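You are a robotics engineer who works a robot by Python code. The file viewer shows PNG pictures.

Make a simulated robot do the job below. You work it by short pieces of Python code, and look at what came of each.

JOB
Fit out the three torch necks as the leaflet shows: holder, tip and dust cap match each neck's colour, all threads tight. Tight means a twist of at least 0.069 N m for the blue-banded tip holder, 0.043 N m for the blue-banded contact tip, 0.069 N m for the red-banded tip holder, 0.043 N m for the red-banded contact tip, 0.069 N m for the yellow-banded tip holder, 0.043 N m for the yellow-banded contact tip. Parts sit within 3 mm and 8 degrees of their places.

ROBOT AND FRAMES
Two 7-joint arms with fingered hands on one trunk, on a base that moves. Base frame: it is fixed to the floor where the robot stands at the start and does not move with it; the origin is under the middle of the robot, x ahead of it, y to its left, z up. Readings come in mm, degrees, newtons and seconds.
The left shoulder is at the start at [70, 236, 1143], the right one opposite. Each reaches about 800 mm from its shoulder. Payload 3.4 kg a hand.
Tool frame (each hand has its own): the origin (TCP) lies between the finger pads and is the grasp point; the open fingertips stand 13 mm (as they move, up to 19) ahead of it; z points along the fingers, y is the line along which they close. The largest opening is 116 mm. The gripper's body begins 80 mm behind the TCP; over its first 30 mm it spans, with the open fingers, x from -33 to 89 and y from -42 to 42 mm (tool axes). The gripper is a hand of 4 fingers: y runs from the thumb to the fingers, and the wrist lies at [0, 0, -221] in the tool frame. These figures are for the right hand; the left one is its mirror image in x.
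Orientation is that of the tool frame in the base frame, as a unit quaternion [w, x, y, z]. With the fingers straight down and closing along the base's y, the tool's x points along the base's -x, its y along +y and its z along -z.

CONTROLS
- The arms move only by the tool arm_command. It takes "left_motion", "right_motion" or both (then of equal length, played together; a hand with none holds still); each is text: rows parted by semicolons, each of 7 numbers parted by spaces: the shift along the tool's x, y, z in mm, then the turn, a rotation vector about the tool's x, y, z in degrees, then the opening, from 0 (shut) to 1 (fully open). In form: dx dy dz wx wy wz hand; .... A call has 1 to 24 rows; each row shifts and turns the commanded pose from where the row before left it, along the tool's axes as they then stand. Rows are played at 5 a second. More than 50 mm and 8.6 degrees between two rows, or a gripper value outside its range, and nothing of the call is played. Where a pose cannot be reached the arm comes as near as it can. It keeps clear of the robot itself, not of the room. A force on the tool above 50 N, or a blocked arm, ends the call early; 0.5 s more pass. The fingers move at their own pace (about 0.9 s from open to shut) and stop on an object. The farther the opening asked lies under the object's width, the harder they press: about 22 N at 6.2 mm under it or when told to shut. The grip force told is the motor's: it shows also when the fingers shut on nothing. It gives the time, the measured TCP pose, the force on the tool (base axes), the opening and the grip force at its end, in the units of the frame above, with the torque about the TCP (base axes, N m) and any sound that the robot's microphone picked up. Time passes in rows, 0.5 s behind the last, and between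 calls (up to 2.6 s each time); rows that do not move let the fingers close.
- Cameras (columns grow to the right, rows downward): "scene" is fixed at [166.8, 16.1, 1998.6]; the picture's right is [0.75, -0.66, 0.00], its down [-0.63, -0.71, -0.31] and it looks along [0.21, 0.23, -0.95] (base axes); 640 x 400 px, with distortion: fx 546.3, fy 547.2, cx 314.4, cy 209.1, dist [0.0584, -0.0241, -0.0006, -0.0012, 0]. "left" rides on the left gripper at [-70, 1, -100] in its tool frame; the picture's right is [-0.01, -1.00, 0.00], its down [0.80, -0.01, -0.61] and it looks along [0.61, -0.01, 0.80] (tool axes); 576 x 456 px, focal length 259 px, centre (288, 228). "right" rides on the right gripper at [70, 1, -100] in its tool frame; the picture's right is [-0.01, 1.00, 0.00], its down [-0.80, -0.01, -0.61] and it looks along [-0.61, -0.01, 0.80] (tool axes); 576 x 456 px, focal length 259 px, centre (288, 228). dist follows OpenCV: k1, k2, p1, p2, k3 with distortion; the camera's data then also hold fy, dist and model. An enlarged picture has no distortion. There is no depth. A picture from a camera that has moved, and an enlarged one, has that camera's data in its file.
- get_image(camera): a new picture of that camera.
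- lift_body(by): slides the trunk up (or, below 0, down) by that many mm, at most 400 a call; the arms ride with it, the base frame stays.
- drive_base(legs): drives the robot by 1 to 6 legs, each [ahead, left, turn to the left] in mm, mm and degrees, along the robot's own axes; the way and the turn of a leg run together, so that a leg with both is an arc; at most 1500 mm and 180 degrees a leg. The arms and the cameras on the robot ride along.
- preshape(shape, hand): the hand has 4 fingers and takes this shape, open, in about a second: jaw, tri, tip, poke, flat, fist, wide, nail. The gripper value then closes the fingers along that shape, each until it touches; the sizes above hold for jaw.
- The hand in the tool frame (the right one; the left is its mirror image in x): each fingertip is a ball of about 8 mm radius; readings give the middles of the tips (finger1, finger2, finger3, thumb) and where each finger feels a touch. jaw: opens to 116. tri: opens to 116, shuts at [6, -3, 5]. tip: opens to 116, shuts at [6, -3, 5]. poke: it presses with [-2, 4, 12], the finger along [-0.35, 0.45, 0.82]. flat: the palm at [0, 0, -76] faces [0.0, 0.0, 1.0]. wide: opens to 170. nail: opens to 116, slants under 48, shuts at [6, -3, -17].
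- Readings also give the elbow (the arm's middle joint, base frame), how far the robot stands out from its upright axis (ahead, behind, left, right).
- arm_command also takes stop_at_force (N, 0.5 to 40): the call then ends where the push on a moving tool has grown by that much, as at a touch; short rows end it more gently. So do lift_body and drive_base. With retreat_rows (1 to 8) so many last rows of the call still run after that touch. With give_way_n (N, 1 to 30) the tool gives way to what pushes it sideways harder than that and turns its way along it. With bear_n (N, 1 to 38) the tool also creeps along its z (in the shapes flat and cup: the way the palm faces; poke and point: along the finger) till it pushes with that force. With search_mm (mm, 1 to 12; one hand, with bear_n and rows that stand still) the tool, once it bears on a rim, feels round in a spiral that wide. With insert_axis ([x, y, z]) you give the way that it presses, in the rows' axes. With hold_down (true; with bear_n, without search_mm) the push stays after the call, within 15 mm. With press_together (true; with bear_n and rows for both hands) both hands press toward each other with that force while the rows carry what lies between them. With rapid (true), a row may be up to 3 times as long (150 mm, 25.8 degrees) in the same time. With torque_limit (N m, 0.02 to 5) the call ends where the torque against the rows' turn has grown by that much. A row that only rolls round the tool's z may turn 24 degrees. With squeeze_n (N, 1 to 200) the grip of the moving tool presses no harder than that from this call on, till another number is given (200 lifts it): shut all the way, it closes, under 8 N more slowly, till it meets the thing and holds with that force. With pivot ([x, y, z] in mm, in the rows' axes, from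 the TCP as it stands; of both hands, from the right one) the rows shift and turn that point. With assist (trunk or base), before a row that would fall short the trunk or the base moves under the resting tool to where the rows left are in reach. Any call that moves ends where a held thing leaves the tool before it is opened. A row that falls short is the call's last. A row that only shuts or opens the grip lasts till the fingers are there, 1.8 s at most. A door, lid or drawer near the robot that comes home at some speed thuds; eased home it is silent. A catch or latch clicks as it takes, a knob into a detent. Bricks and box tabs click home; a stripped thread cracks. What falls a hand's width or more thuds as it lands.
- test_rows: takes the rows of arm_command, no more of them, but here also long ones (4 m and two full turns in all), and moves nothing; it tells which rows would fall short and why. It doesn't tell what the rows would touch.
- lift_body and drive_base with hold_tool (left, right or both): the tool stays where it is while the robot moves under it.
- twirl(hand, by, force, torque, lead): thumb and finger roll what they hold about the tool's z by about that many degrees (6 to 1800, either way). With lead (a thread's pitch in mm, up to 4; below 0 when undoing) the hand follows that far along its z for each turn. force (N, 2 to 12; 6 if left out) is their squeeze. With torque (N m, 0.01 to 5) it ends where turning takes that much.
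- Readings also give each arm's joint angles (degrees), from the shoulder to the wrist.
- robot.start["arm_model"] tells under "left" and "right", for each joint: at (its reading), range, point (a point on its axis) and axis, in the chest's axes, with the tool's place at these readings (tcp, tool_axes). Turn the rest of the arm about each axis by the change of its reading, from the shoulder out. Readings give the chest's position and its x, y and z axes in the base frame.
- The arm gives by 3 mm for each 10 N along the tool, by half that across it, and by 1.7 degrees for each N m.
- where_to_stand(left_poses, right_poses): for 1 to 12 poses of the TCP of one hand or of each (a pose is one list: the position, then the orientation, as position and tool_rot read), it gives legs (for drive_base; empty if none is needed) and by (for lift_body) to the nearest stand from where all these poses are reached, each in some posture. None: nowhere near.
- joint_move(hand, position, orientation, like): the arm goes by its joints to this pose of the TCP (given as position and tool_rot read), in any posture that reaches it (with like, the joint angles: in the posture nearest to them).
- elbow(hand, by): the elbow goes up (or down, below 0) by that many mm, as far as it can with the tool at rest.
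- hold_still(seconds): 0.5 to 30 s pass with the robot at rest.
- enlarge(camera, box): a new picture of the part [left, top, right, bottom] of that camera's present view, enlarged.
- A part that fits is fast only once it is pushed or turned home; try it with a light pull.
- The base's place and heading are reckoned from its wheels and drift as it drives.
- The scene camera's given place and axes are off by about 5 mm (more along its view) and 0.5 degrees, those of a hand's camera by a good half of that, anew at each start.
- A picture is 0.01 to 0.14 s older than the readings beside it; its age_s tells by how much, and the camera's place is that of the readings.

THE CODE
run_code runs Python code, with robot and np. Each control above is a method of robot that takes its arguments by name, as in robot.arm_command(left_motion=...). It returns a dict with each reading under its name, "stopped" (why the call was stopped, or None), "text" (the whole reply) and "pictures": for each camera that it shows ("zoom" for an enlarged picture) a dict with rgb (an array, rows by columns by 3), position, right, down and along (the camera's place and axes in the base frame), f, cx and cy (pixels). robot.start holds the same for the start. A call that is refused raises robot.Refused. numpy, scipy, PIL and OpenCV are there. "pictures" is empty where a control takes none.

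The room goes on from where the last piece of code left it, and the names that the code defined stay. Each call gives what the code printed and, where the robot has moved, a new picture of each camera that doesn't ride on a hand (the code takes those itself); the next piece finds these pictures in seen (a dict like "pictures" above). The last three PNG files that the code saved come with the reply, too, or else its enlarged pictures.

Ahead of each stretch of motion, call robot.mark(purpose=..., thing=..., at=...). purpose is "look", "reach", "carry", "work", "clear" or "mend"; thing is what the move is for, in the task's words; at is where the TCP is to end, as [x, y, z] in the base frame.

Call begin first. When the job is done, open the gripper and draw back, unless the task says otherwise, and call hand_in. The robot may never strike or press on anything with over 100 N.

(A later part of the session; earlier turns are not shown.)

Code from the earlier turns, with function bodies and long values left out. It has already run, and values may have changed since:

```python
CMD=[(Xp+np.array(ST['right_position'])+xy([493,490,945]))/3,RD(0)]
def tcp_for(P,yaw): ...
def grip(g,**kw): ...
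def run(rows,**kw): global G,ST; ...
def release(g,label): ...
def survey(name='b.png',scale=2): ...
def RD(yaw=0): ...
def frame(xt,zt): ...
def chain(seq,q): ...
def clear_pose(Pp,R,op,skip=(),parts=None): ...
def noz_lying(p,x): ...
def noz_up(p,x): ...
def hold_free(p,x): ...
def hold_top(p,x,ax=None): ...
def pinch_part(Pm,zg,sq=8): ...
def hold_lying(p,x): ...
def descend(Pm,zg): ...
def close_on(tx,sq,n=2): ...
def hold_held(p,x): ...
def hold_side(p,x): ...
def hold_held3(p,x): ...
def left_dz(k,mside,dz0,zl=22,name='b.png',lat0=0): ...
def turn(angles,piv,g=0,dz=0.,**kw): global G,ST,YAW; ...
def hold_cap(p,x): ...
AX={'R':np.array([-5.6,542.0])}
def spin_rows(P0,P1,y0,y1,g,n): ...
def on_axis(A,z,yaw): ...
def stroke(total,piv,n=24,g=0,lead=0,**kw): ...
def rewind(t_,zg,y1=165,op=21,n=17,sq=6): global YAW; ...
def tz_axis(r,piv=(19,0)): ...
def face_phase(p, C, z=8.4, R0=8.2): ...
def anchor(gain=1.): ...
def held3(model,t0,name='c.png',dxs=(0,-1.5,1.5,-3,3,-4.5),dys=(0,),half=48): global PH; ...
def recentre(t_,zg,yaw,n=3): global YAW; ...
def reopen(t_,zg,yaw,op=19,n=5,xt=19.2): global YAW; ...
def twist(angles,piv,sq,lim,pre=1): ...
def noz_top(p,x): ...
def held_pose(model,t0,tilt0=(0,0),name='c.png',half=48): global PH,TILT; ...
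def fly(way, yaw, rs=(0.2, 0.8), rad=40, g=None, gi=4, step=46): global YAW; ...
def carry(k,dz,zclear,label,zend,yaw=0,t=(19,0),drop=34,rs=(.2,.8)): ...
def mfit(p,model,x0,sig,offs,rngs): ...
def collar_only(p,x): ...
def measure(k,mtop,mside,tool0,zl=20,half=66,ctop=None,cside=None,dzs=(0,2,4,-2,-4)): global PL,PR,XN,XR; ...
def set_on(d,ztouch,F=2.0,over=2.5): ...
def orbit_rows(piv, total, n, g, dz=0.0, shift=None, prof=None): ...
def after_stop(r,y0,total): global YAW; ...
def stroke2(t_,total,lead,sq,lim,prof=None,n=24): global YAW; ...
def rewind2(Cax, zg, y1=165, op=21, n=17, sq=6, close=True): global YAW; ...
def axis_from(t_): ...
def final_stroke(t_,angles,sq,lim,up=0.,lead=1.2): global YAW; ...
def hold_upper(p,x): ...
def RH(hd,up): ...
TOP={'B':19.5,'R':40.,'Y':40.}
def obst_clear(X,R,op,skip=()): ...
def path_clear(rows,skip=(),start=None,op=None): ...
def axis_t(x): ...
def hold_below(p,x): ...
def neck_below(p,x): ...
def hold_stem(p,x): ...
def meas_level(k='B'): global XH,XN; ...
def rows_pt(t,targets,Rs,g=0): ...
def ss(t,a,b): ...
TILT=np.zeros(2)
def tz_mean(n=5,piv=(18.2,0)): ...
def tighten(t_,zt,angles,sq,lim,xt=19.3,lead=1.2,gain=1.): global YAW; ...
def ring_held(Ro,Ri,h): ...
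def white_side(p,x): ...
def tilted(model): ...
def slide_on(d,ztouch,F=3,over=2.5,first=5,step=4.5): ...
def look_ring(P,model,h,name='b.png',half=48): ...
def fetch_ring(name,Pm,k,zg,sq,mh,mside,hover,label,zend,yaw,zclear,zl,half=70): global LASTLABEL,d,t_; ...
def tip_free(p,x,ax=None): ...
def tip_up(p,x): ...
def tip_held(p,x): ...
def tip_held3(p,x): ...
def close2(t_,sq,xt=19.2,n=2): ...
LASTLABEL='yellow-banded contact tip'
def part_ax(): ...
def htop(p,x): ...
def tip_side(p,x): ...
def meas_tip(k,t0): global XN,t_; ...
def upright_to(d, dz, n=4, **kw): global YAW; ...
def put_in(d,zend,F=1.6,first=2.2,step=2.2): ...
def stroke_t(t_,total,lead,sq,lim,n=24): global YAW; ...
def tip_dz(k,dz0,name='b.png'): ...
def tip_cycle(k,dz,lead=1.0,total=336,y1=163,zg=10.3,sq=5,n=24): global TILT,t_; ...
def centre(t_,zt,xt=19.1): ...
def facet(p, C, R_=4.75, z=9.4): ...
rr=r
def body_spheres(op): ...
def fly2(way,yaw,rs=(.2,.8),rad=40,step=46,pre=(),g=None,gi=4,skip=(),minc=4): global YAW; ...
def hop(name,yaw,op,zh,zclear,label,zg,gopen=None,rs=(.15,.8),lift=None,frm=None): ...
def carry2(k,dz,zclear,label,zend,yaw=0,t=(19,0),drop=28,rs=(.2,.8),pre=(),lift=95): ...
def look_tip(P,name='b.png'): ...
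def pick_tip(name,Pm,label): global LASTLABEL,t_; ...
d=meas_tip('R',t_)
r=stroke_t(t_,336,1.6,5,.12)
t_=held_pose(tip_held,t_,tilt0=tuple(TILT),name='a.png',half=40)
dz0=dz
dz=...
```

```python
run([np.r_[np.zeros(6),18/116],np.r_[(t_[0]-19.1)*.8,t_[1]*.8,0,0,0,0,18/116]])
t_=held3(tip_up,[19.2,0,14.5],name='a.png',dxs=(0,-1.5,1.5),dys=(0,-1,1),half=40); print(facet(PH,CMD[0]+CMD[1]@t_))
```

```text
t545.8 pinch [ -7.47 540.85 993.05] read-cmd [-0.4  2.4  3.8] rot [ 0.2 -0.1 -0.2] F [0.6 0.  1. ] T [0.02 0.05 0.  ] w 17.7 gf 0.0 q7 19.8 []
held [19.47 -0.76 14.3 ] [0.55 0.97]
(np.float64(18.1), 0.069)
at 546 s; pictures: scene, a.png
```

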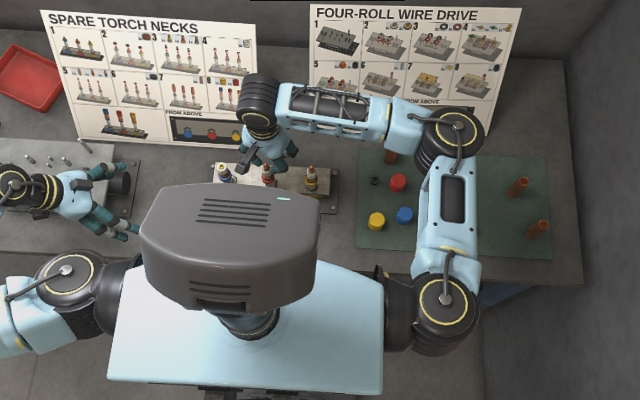

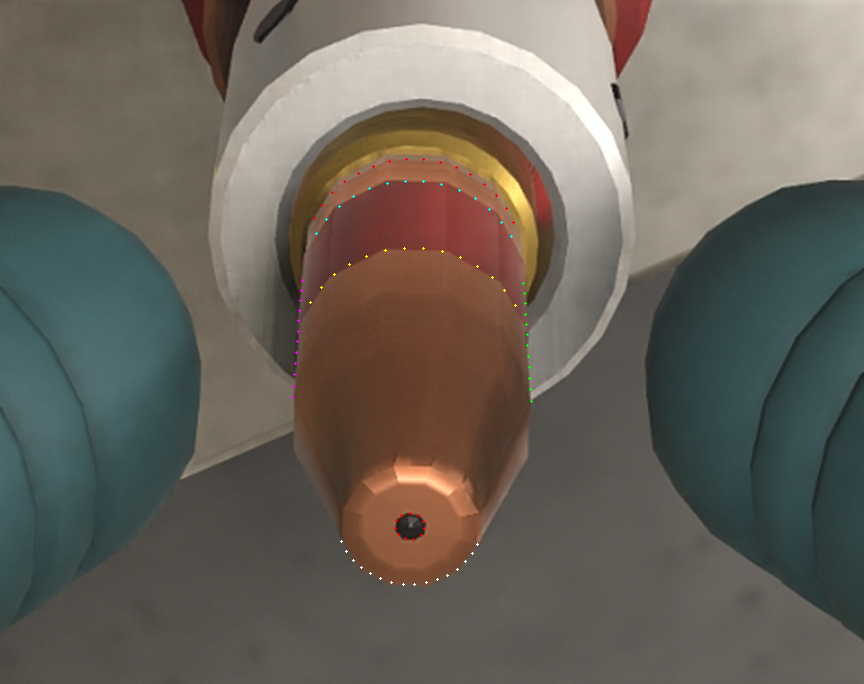

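```python
def firm(k,n=8,sq=19,lim=.065):
    global t_,rr
    f0=facet(PH,CMD[0]+CMD[1]@t_)
    rr=final_stroke(t_,[5]+[7]*n,sq,lim,lead=.5)
    grip(18)
    print(rr['stopped'],'Tz axis %.3f'%tz_axis(rr,(t_[0]-.5,t_[1])))
    t_=held3(tip_up,[19.2,0,14.5],name='a.png',dxs=(0,-1.5,1.5),dys=(0,-1,1),half=40); tip_dz(k,0)
    print('flats',f0,facet(PH,CMD[0]+CMD[1]@t_))
firm('R')
```

```text
planned end [ -7.14 541.73 992.97]
t549.0 pinch [ -7.71 544.57 992.98] read-cmd [0.9 0.3 2.8] rot [ 0.  -0.1  6. ] F [-0.5  0.5  0.3] T [0.   0.01 0.06] w 3.5 gf 19.3 q7 76.1 ['right_touch: [[18.0, 4.5, 4.4], -, -, [17.8, -5.4, 4.4]]', 'stopped in row 10 (right hand): the torque grew by the amount asked; the commanded pose is now the measured one']
   stopped after 55 deg
   Tz 0.071 [[18.7, 8.9, 3.6], [-19.4, 3.8, 4.3], [-18.5, -5.8, 2.9], [18.1, -10.0, 4.5]]
t550.1 pinch [ -6.54 542.88 994.96] read-cmd [0.1 0.1 1.3] rot [0. 0. 0.] F [-0.6 -0.3 -0.4] T [-0.03  0.   -0.03] w 18.5 gf 0.2 q7 76.1 ['right_mean force: [-0.19, -0.04, 0.09]']
stopped in row 10 (right hand): the torque grew by the amount asked; the commanded pose is now the measured one Tz axis 0.071
held [19.78 -0.24 14.66] [0.43 0.88]
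left: lat 0.17 dz 0.06 [0.47 0.78] [0.35 0.94]
flats (np.float64(18.1), 0.069) (np.float64(27.6), 0.065)
at 550 s; pictures: scene, a.png, b.png
```

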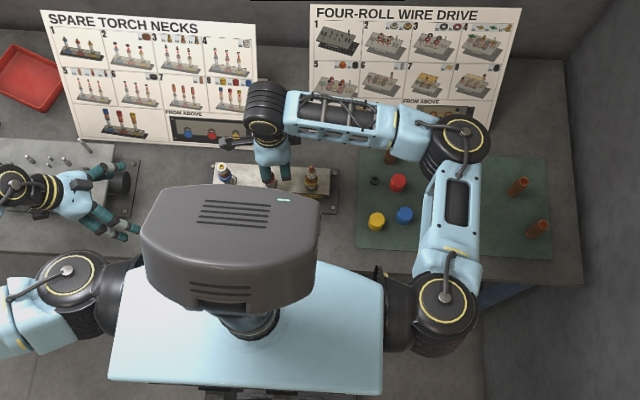

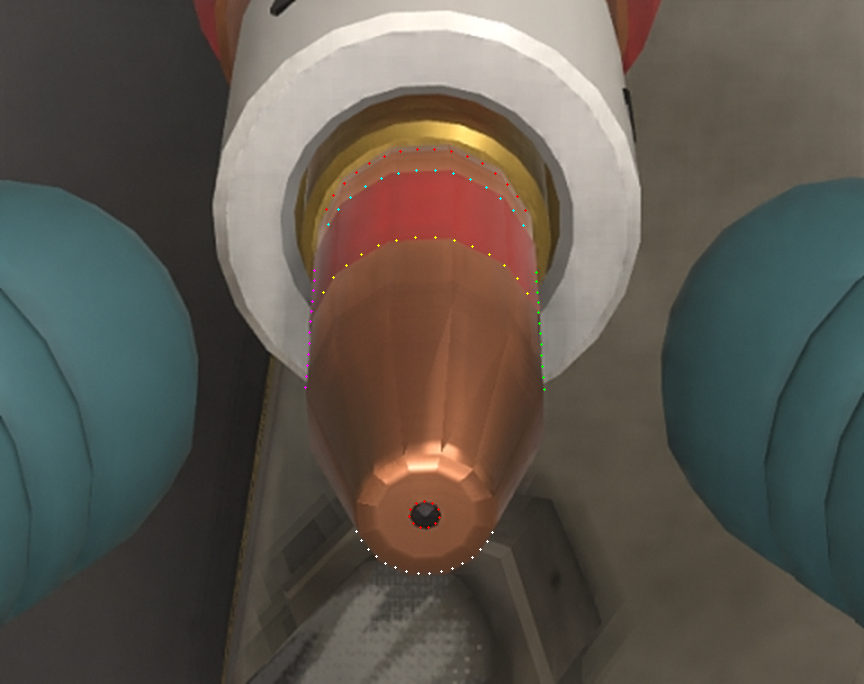

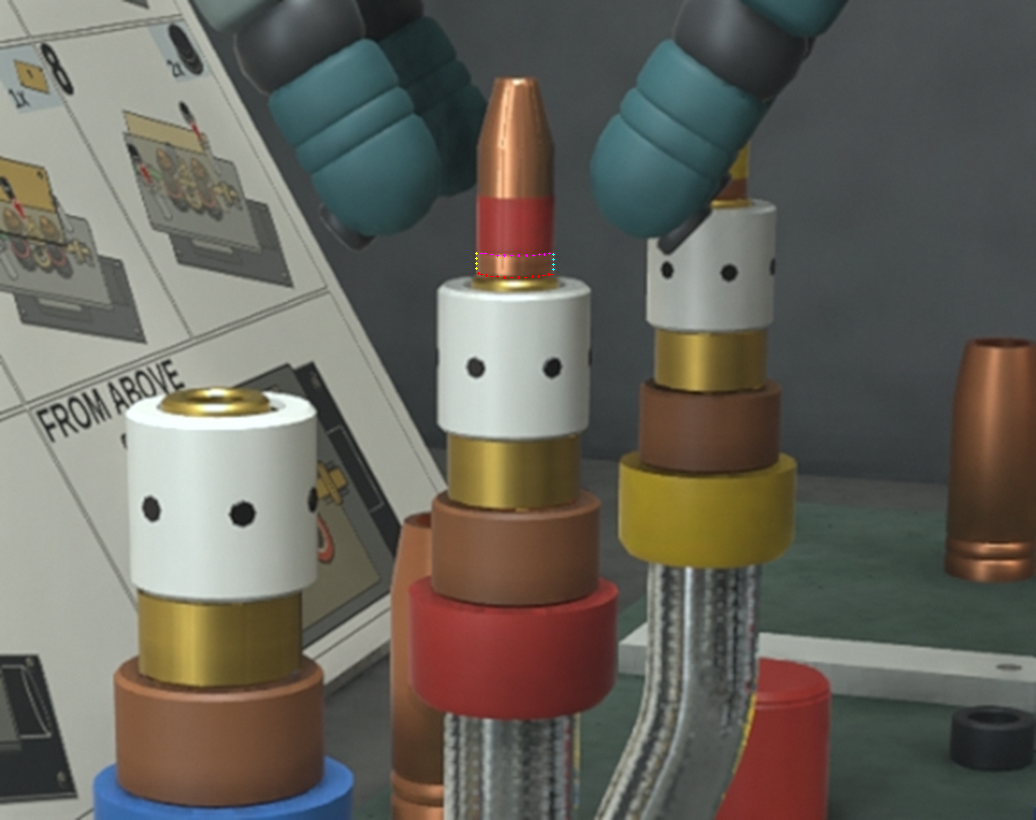

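```python
TOP['R']=63.
P=hop('tipB',55,21,50,1045,'blue-banded contact tip',18.3,frm='R',rs=(.15,.85))
anchor(); p=survey('a.png',1.5)
Pm,q=look_tip(P)
```

```text
clearance (30.6, 'neckY') rows 15
t554.5 pinch [403.9 469.3 874.2] read-cmd [-2.4  2.   1.2] rot [ 0.  -0.1 -0. ] F [0.1 0.1 0. ] T [ 0.02 -0.01  0.  ] w 21.3 gf 0.2 q7 -104.8 []
found [402.81 470.27 833.82] [0.6  0.91]
at 555 s; pictures: scene, a.png, b.png
```

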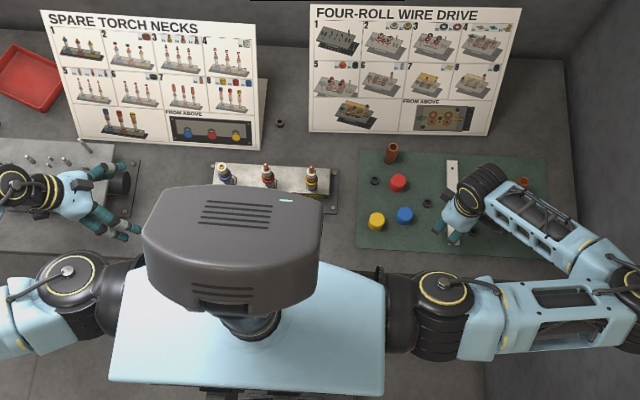

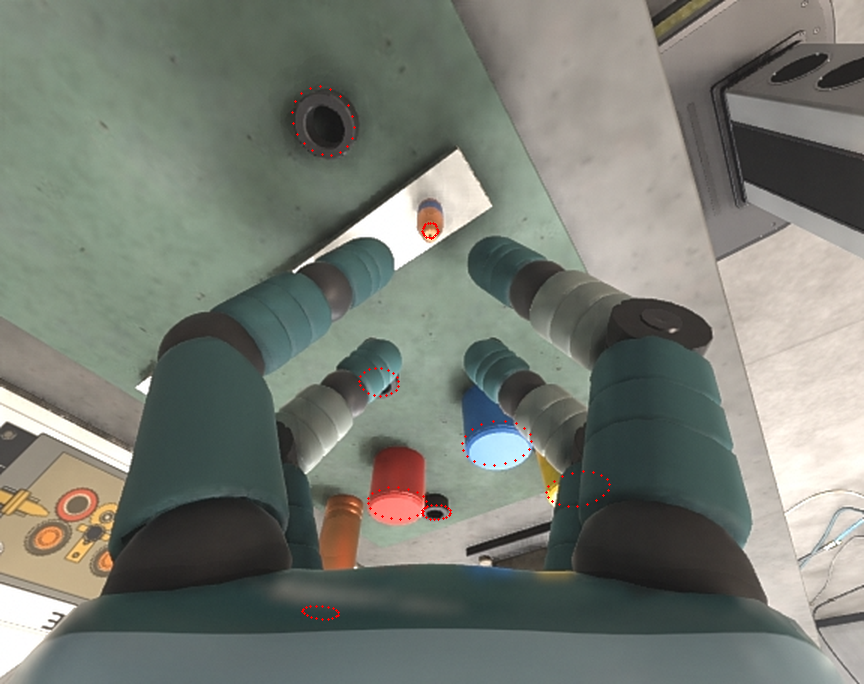

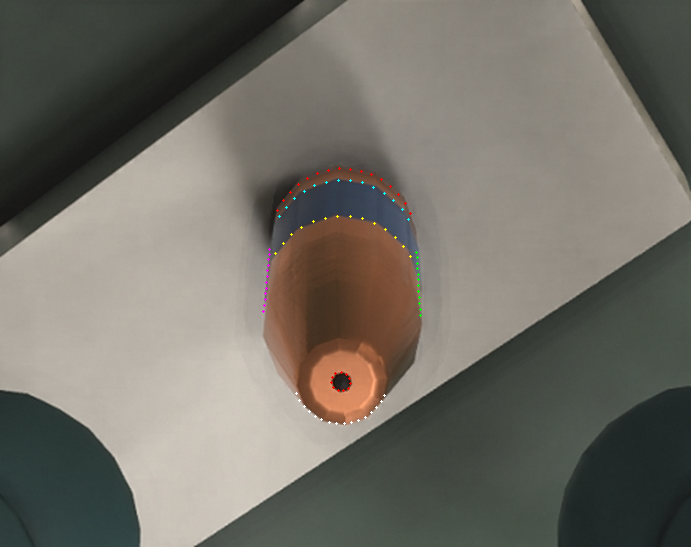

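```python
pick_tip('tipB',Pm,'blue-banded contact tip')
assert abs(t_[0]-19.1)<1.2 and np.abs(TILT).max()<8
r=carry2('B',51+10.3,1055,LASTLABEL,55,yaw=165,t=(t_[0],t_[1]),pre=(4,8),rs=(.25,.92))
d=meas_tip('B',t_)
```

```text
t555.7 pinch [402.81 470.27 843.82] read-cmd [ 2.7 -0.8  1.4] rot [ 0. -0. -0.] F [-0.4 -0.9 -0.3] T [ 0.01 -0.02  0.02] w 21.3 gf 0.1 q7 -104.0 []
held [18.38  0.25 15.32] [0.56 0.91]
t557.5 pinch [402.08 470.47 843.82] read-cmd [ 2.  -0.2  1.6] rot [ 0. -0. -0.] F [ 0.8  0.4 -0.5] T [-0.03 -0.03  0.03] w 2.9 gf 3.7 q7 -103.8 ['right_mean force: [0.17, -0.4, 0.36]', 'right_touch: [[19.4, 4.2, 5.2], -, -, [17.3, -5.9, 4.9]]']
   tips [[18.1, 9.4, 5.4], [-19.0, 8.1, 4.3], [-19.1, -3.2, 4.7], [19.8, -12.1, 5.0]]
held [19.59 -0.58 14.93] tilt [-1.63 -1.56] [0.62 0.99]
   clearance (31.2, 'neckY') rows 19
t562.6 pinch [ -94.94  543.65 1009.1 ] read-cmd [2.  1.4 2.8] rot [ 0.2  0.3 -0.1] F [0.4 0.1 0.1] T [-0.03 -0.01 -0.04] w 2.5 gf 4.6 q7 -164.6 ['right_touch: [[19.0, 4.4, 5.3], -, -, [18.4, -6.3, 5.1]]']
held [19.52 -0.97 14.86] tilt [-1.3 -1. ] [0.59 0.96]
top [-97.98 543.94 984.21] [0.35 0.85] | right d [ 2.24  0.47 15.03] lat -0.50 | left lat -0.34 dz 15.09 [0.32 0.9 ] [0.35 0.93] | fused shoulder [ 2.25  0.54 15.12] axis [-0.02 -0.02  1.  ]
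at 563 s; pictures: scene, a.png, b.png
```

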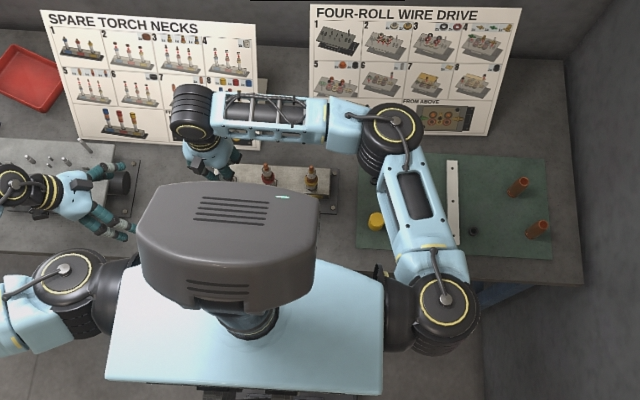

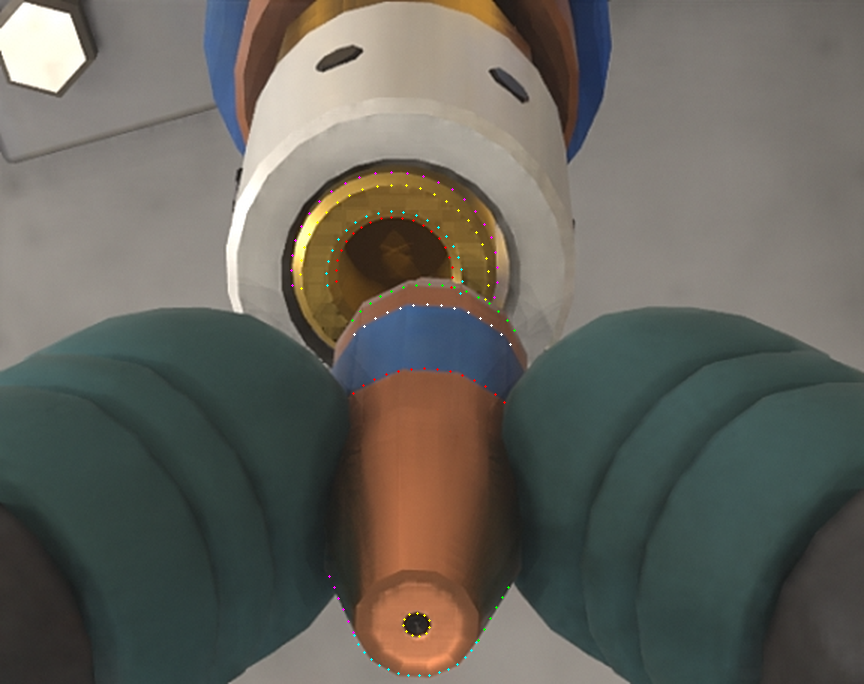

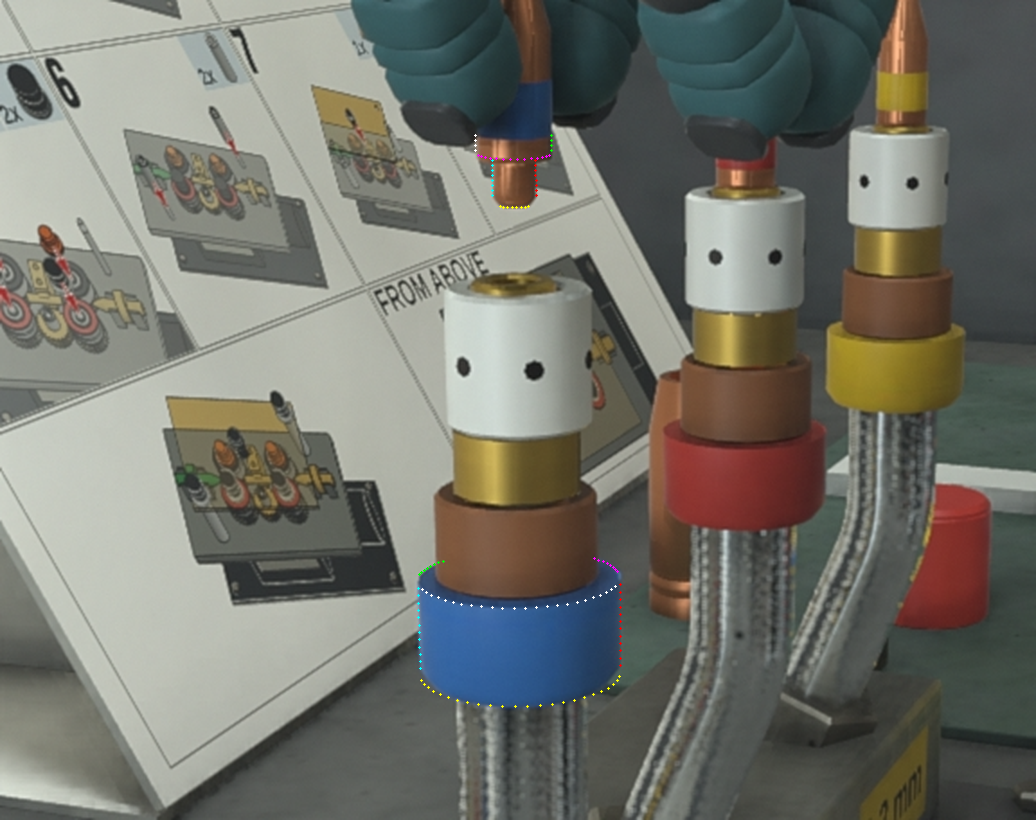

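```python
r=put_in(d,1.8,first=4,step=2.6)
t_=held_pose(tip_held,t_,tilt0=tuple(TILT),name='a.png',half=40); dz=tip_dz('B',3.8)
```

```text
planned end [-97.19 543.11 995.78]
t564.2 pinch [ -97.19  543.11 1000.72] read-cmd [3.2 1.1 0.8] rot [ 0.1  0.2 -0.1] F [-0.3 -0.4 -1.2] T [0.   0.03 0.  ] w 2.7 gf 4.2 q7 -164.7 ['right_touch: [[19.0, 3.2, 5.5], -, -, [17.3, -6.1, 6.3]]', "stopped in row 5 (right hand): the force on the tool changed by as much as was asked; the commanded pose now lies on the row's line, as far along as the tool got"]
held [19.53 -1.19 15.15] tilt [-0.28 -0.1 ] [0.63 0.96]
left: lat 0.04 dz 3.88 [0.26 0.92] [0.3  0.91]
at 564 s; pictures: scene, a.png, b.png
```

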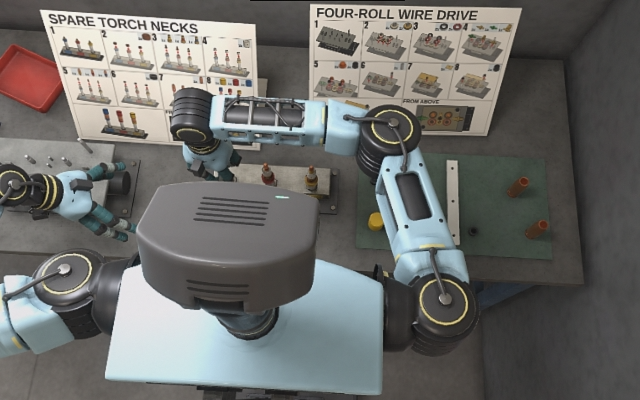

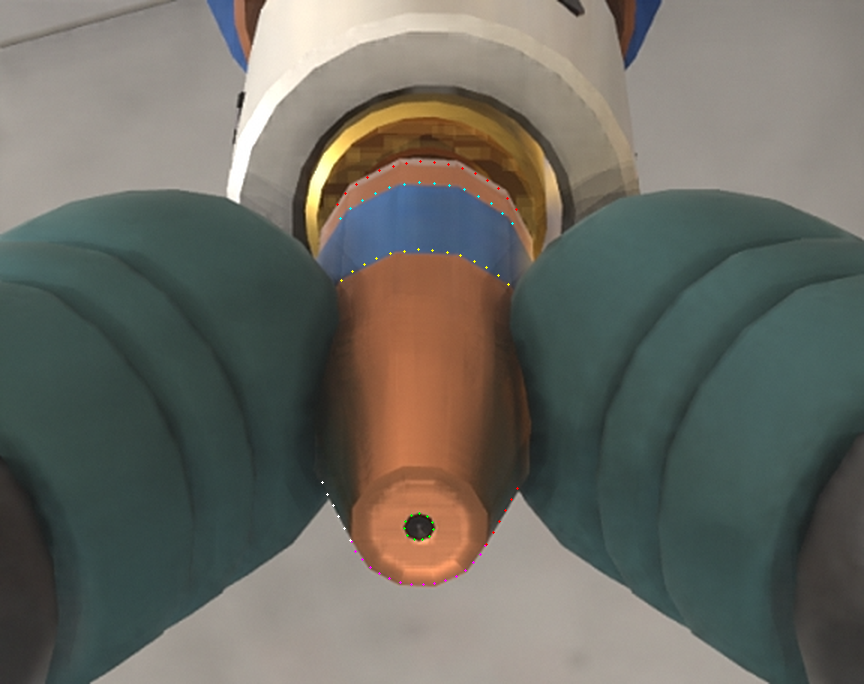

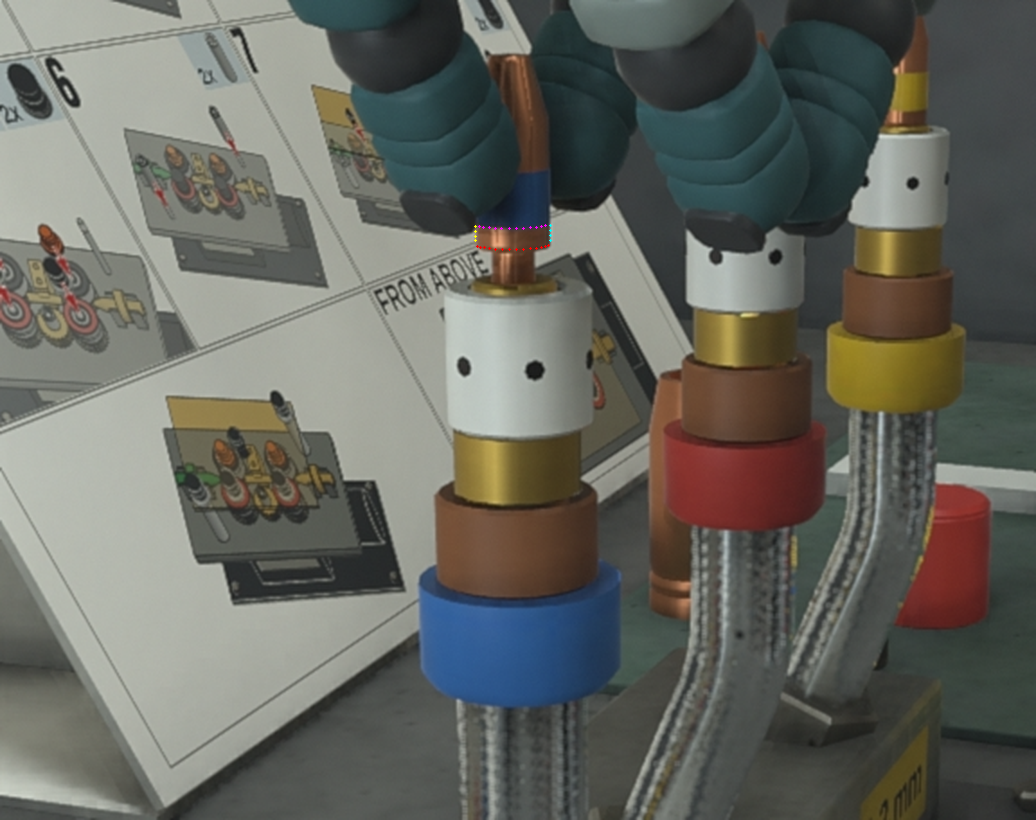

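```python
robot.mark(purpose='work',thing=LASTLABEL,at=list(tcp_for(np.r_[AX['B'],997],-173)))
r=stroke_t(t_,337,1.6,5,.12)
t_=held_pose(tip_held,t_,tilt0=tuple(TILT),name='a.png',half=40); dz0=dz; dz=tip_dz('B',dz-.85)
assert dz<dz0-.5 and not r['stopped']
for i in range(3):
    dz2=tip_cycle('B',dz,lead=.9,zg=10.,y1=165,total=337)
    if dz2 is None: break
    dz=dz2
```

```text
t569.4 pinch [-97.34 543.6  999.22] read-cmd [1.6 1.3 0.5] rot [-0.1  0.1  0.3] F [-1.8  1.1  2.1] T [ 0.04  0.04 -0.01] w 2.3 gf 5.2 q7 168.2 ['right_touch: [[18.7, 4.0, 3.6], -, -, [18.4, -6.1, 5.2]]']
   Tz -0.040
held [19.66 -1.14 15.21] tilt [-1.06 -0.03] [0.8  0.98]
left: lat 0.05 dz 2.75 [0.29 0.89] [0.56 0.65]
t575.2 pinch [-98.17 544.06 999.01] read-cmd [ 2.3 -0.6  0.8] rot [ 0.1 -0.1  0. ] F [-1.1  0.6  0.5] T [ 0.03  0.01 -0.02] w 2.1 gf 4.9 q7 -164.5 ['right_mean force: [0.13, 0.3, 0.21]', 'right_touch: [[18.5, 4.0, 4.9], -, -, [17.9, -5.1, 5.8]]']
held [19.18 -0.27 13.85] [0.63 0.98]
left: lat 0.04 dz 2.89 [0.31 0.9 ] [0.47 0.97]
t580.6 pinch [-98.49 544.19 998.17] read-cmd [2.1 1.1 1.2] rot [-0.3 -0.  -0. ] F [ 0.   1.1 -0.5] T [-0.03  0.    0.01] w 2.4 gf 5.4 q7 168.6 ['right_touch: [[18.8, 4.2, 5.1], -, -, [18.5, -4.6, 5.2]]']
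   Tz 0.013
held [19.46 -0.44 13.73] [0.65 0.98]
left: lat 0.07 dz 1.94 [0.3  0.88] [0.68 0.62]
t586.6 pinch [-98.59 544.56 999.44] read-cmd [3.  0.5 0.3] rot [-0.1 -0.2  0.1] F [ 0.5 -0.4  0.1] T [-0.04 -0.04  0.01] w 5.0 gf 5.2 q7 -165.0 ['right_mean force: [0.11, -0.01, 0.14]', 'right_touch: [[18.0, 5.2, 4.8], -, -, [17.1, -4.7, 4.2]]']
held [18.78 -0.   15.49] [0.65 0.99]
left: lat 0.04 dz 2.06 [0.22 0.93] [0.34 0.94]
t592.1 pinch [-99.08 544.59 998.6 ] read-cmd [3.2 0.6 2.6] rot [-0.  -0.1  0.1] F [0.3 0.3 0.1] T [-0.02  0.01  0.02] w 4.5 gf 5.4 q7 168.4 ['right_touch: [[18.1, 4.9, 4.6], -, -, [18.0, -4.6, 4.2]]']
   Tz 0.026
held [18.91  0.04 16.18] [0.71 0.98]
left: lat 0.05 dz 1.17 [0.35 0.89] [0.39 0.91]
t598.0 pinch [-98.62 544.48 997.41] read-cmd [2.3 0.5 2.4] rot [-0.1  0.1  0. ] F [-1.1  0.4 -0.3] T [0.   0.01 0.01] w 2.1 gf 5.2 q7 -164.8 ['right_mean force: [0.14, 0.1, 0.26]', 'right_touch: [[18.1, 4.9, 5.0], -, -, [18.0, -4.6, 5.2]]']
held [18.62  0.07 15.61] [0.66 0.99]
left: lat -0.00 dz 1.17 [0.37 0.91] [0.62 0.97]
t603.5 pinch [-99.17 544.48 996.57] read-cmd [2.1 1.1 2.9] rot [ 0.2 -0.2  0.4] F [-0.7  1.3 -0.3] T [ 0.04 -0.01  0.02] w 2.1 gf 4.8 q7 168.5 ['right_touch: [[17.7, 4.5, 5.2], -, -, [18.3, -4.4, 5.8]]']
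   Tz 0.010
held [18.68  0.2  16.38] [0.7  0.96]
left: lat -0.02 dz 0.37 [0.27 0.91] [0.34 0.82]
at 603 s; pictures: scene, a.png, c.png, b.png
```

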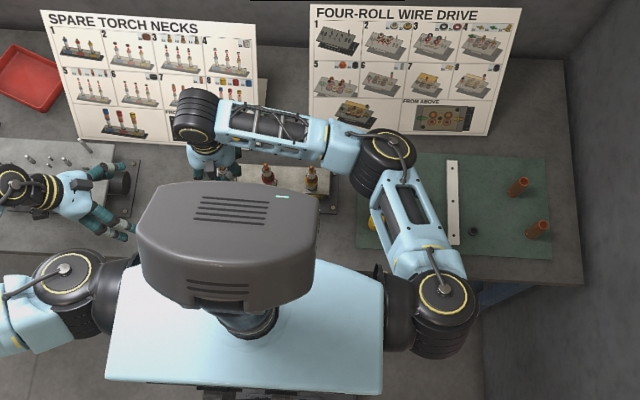

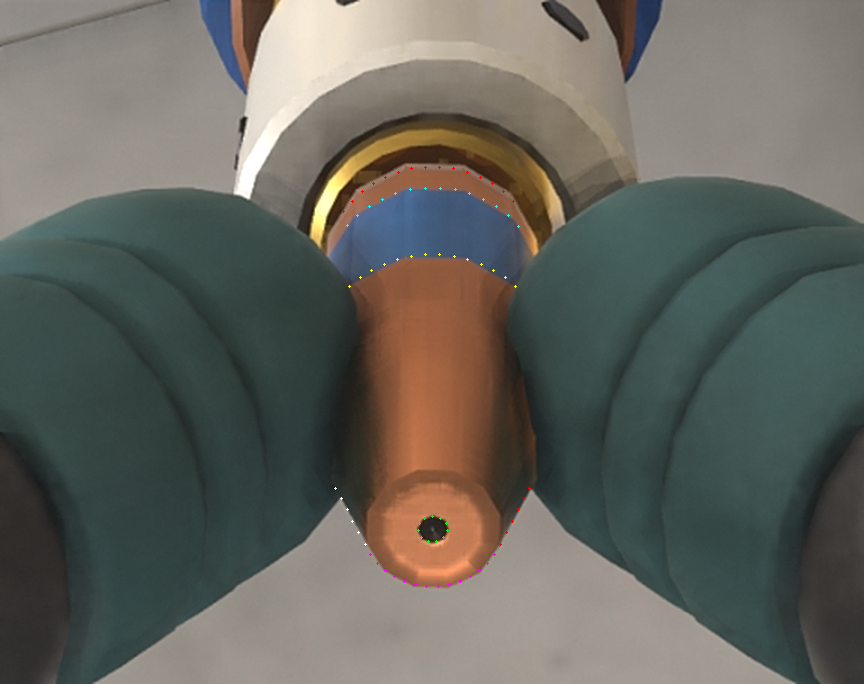

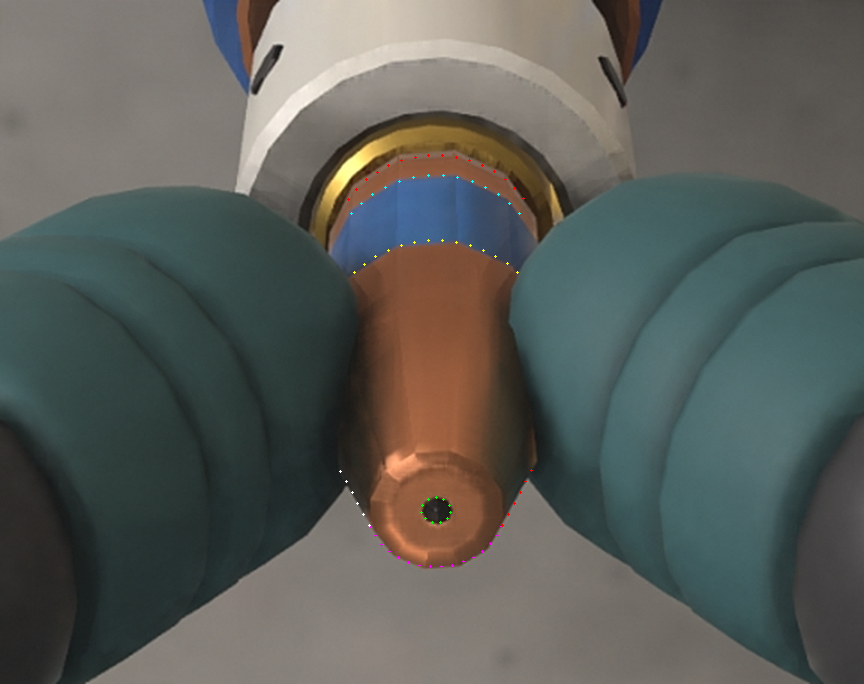

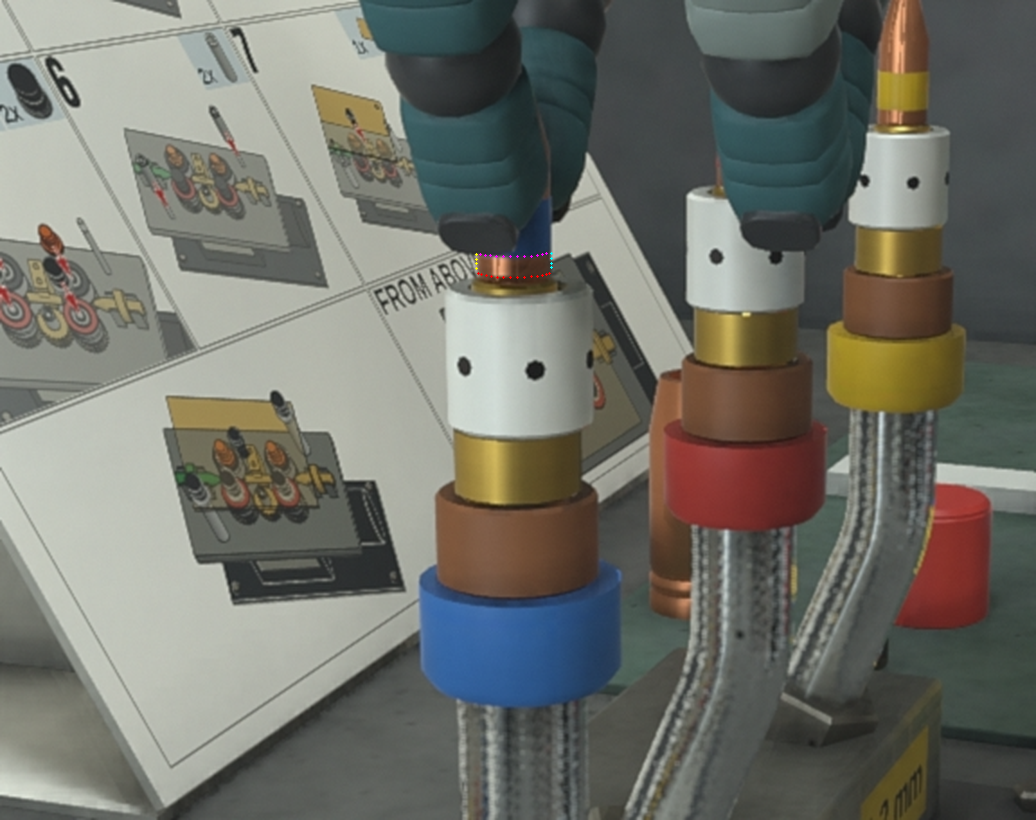

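```python
t_[0]-=.6
dz2=tip_cycle('B',dz,lead=.9,total=190,zg=9.2,n=14,y1=165)
print(facet(PH,CMD[0]+CMD[1]@t_))
```

```text
t609.2 pinch [-98.45 543.58 994.39] read-cmd [2.8 0.7 2.9] rot [-0.1  0.1  0. ] F [-0.1  0.3 -0.4] T [ 0.01 -0.04  0.04] w 3.1 gf 5.3 q7 -164.7 ['right_mean force: [-0.02, -0.11, 0.2]', 'right_touch: [[19.1, 4.9, 5.3], -, -, [18.5, -5.3, 5.5]]']
held [19.48 -0.53 14.48] [0.57 0.95]
left: lat 0.04 dz 0.28 [0.2  0.93] [0.32 0.76]
t612.6 pinch [-99.79 542.96 993.92] read-cmd [2.1 1.1 3.4] rot [0.  0.3 0. ] F [1.5 2.3 0.8] T [-0.06 -0.01  0.01] w 1.8 gf 3.7 q7 17.9 ['right_touch: [[19.6, 4.0, 4.9], -, -, [19.1, -4.3, 4.7]]']
   Tz 0.003
held [19.99 -0.71 15.14] [0.55 0.94]
left: lat 0.01 dz -0.03 [0.37 0.93] [0.78 0.97]
(np.float64(13.0), 0.062)
at 613 s; pictures: scene, a.png, c.png, b.png
```

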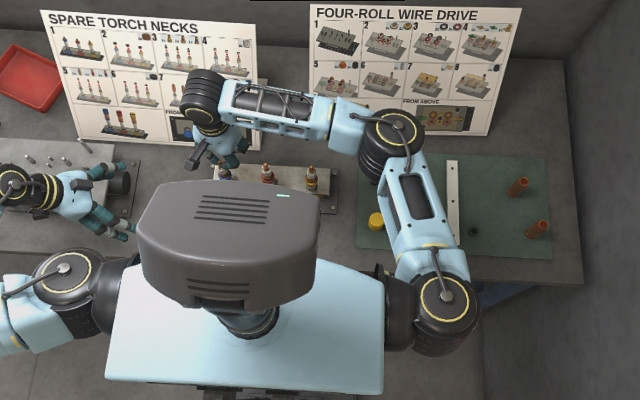

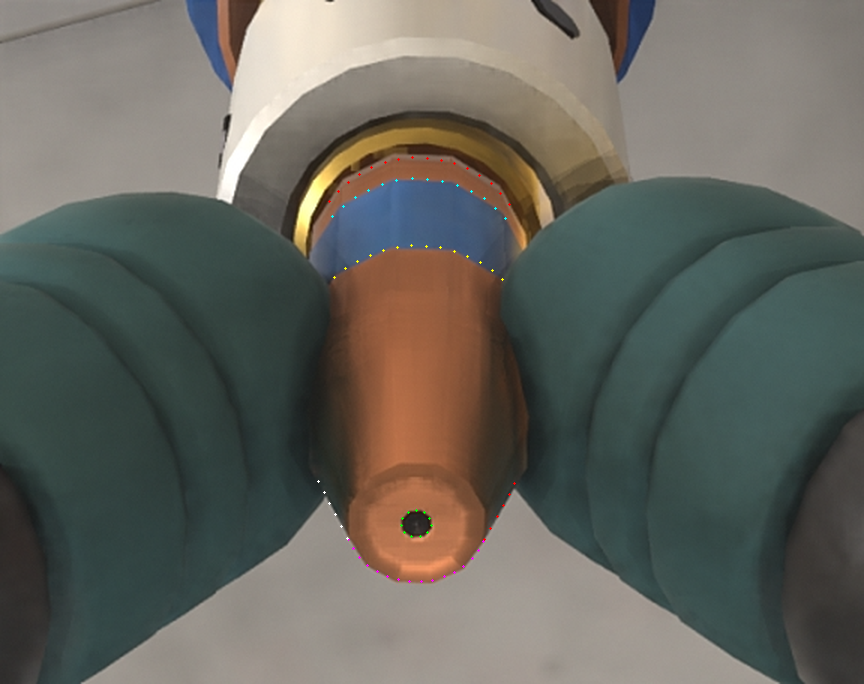

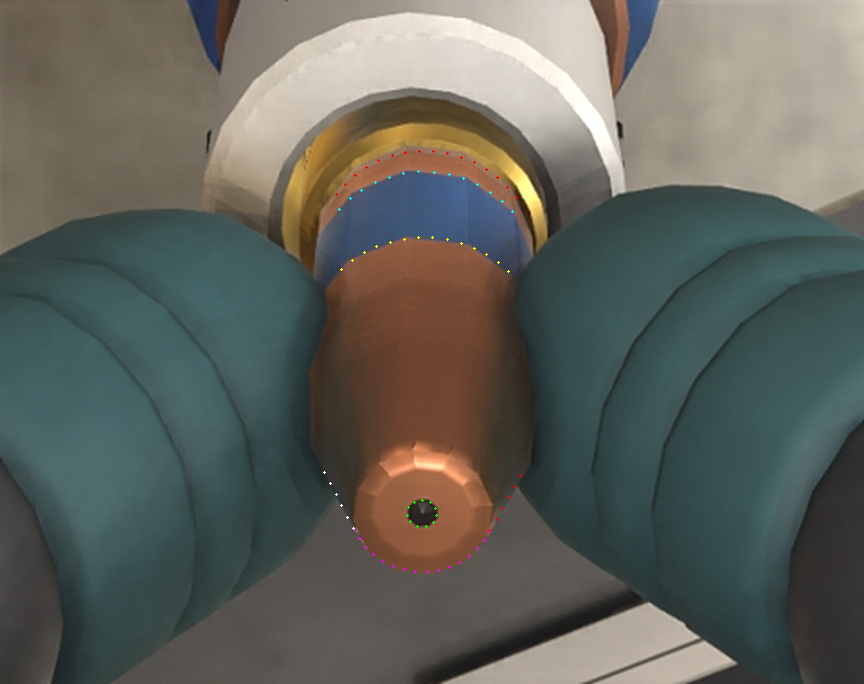

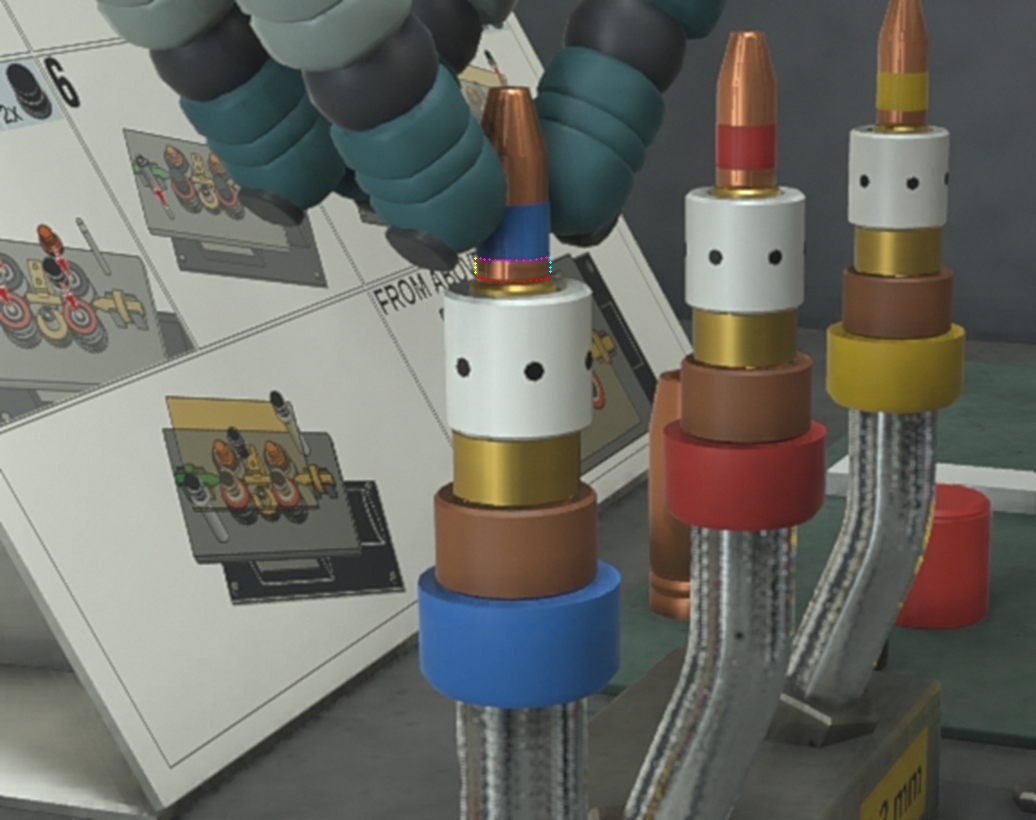

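```python
run([np.r_[.9,-.3,.4,0,0,0,0]])
t_=held3(tip_held3,[19.2,0,14.5],name='c.png',dxs=(0,-1.5,1.5),dys=(0,-1,1),half=40)
if abs(t_[0]-19.15)<.6: firm('B',n=9)
```

```text
t613.5 pinch [-99.9  542.02 993.52] read-cmd [2.3 1.8 3.4] rot [0.  0.3 0. ] F [0.9 3.9 1.1] T [-0.01 -0.03  0.01] w 2.7 gf 5.2 q7 18.2 ['right_touch: [[19.1, 4.1, 5.5], -, -, [18.1, -5.5, 4.7]]']
held [19.73 -0.57 14.92] [0.59 0.96]
t616.9 pinch [-99.51 542.62 993.42] read-cmd [4.6 1.3 3.1] rot [-0.1 -0.1 -0. ] F [9.7 0.4 0.2] T [ 0.03 -0.03  0.05] w 2.8 gf 19.3 q7 89.1 ['right_touch: [[19.8, 4.2, 4.8], -, -, [18.9, -4.4, 3.8]]']
   Tz 0.066 [[18.6, 9.3, 4.6], [-18.7, 5.5, 3.4], [-19.0, -4.9, 3.0], [17.3, -9.1, 3.7]]
t618.8 pinch [-99.51 542.62 993.42] read-cmd [4.5 3.5 3.4] rot [-0.3 -0.2 -0. ] F [ 1.6  0.8 -0.1] T [-0.04 -0.04 -0.01] w 18.9 gf 0.1 q7 89.0 ['right_mean force: [1.44, -1.36, -0.02]']
None Tz axis 0.061
held [20.96 -0.54 13.37] [0.62 0.97]
left: lat 0.07 dz -0.11 [0.32 0.9 ] [0.37 0.94]
flats (np.float64(12.6), 0.06) (np.float64(27.1), 0.063)
at 619 s; pictures: scene, c.png, a.png, b.png
```

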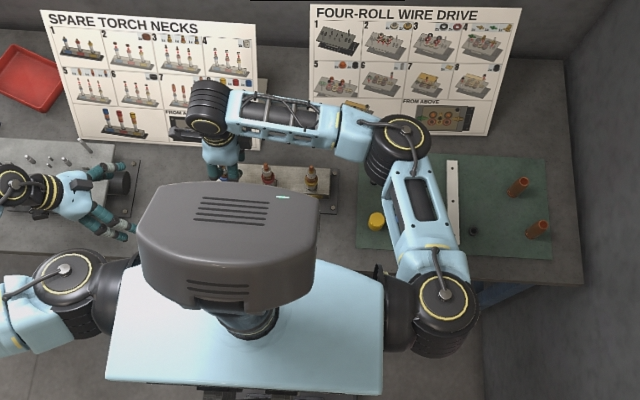

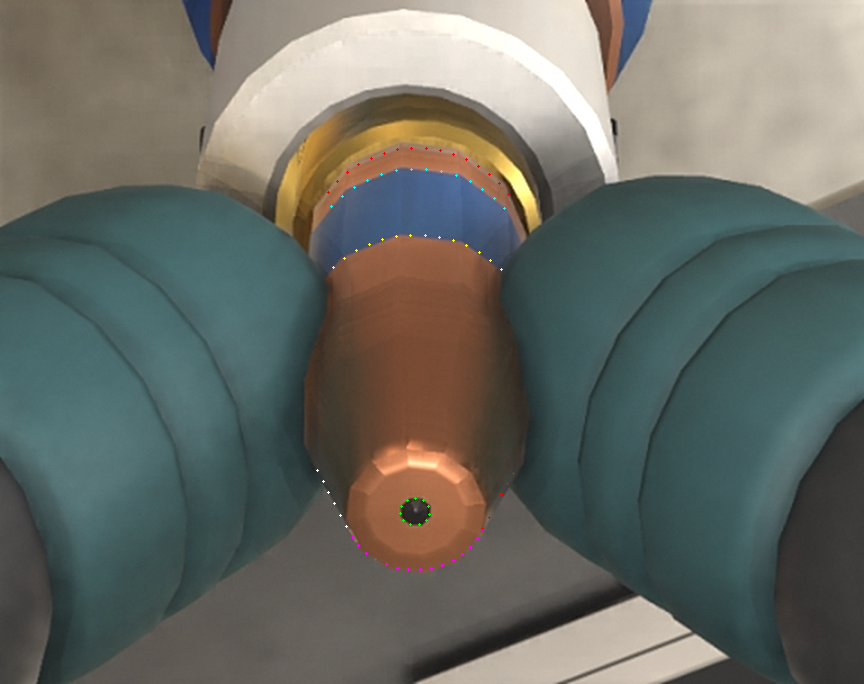

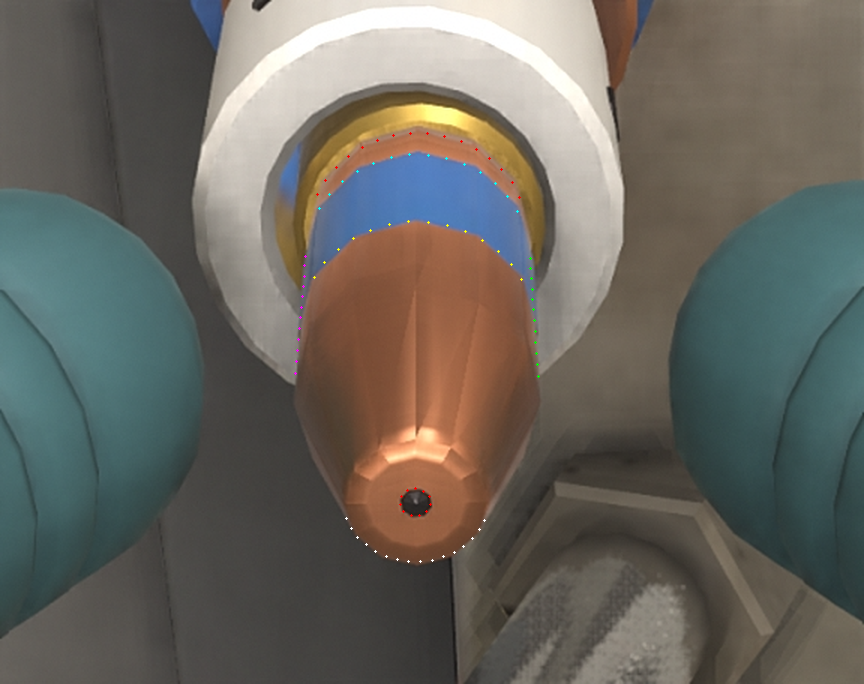

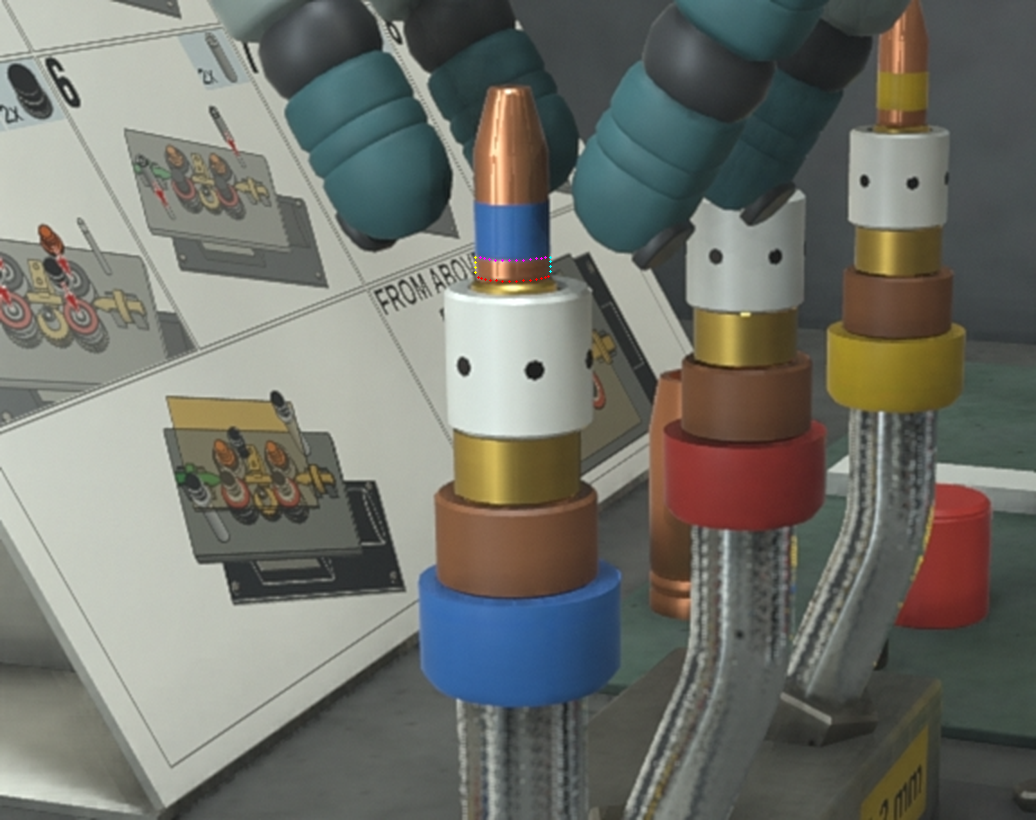

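```python
centre(t_,14.4,xt=19.15)
t_=held3(tip_up,[19.2,0,14.5],name='c.png',dxs=(0,-1.5,1.5),dys=(0,-1,1),half=40)
if abs(t_[0]-19.15)<.55: firm('B',n=6,lim=.06)
```

```text
t619.7 pinch [-101.35  542.17  994.46] read-cmd [3.5 0.1 3.4] rot [-0.3  0.2  0.1] F [ 0.8 -0.1  0. ] T [-0.03 -0.01 -0.01] w 18.9 gf 0.0 q7 89.2 []
held [17.57  1.16 15.31] [0.61 0.98]
at 620 s; pictures: scene, c.png
```

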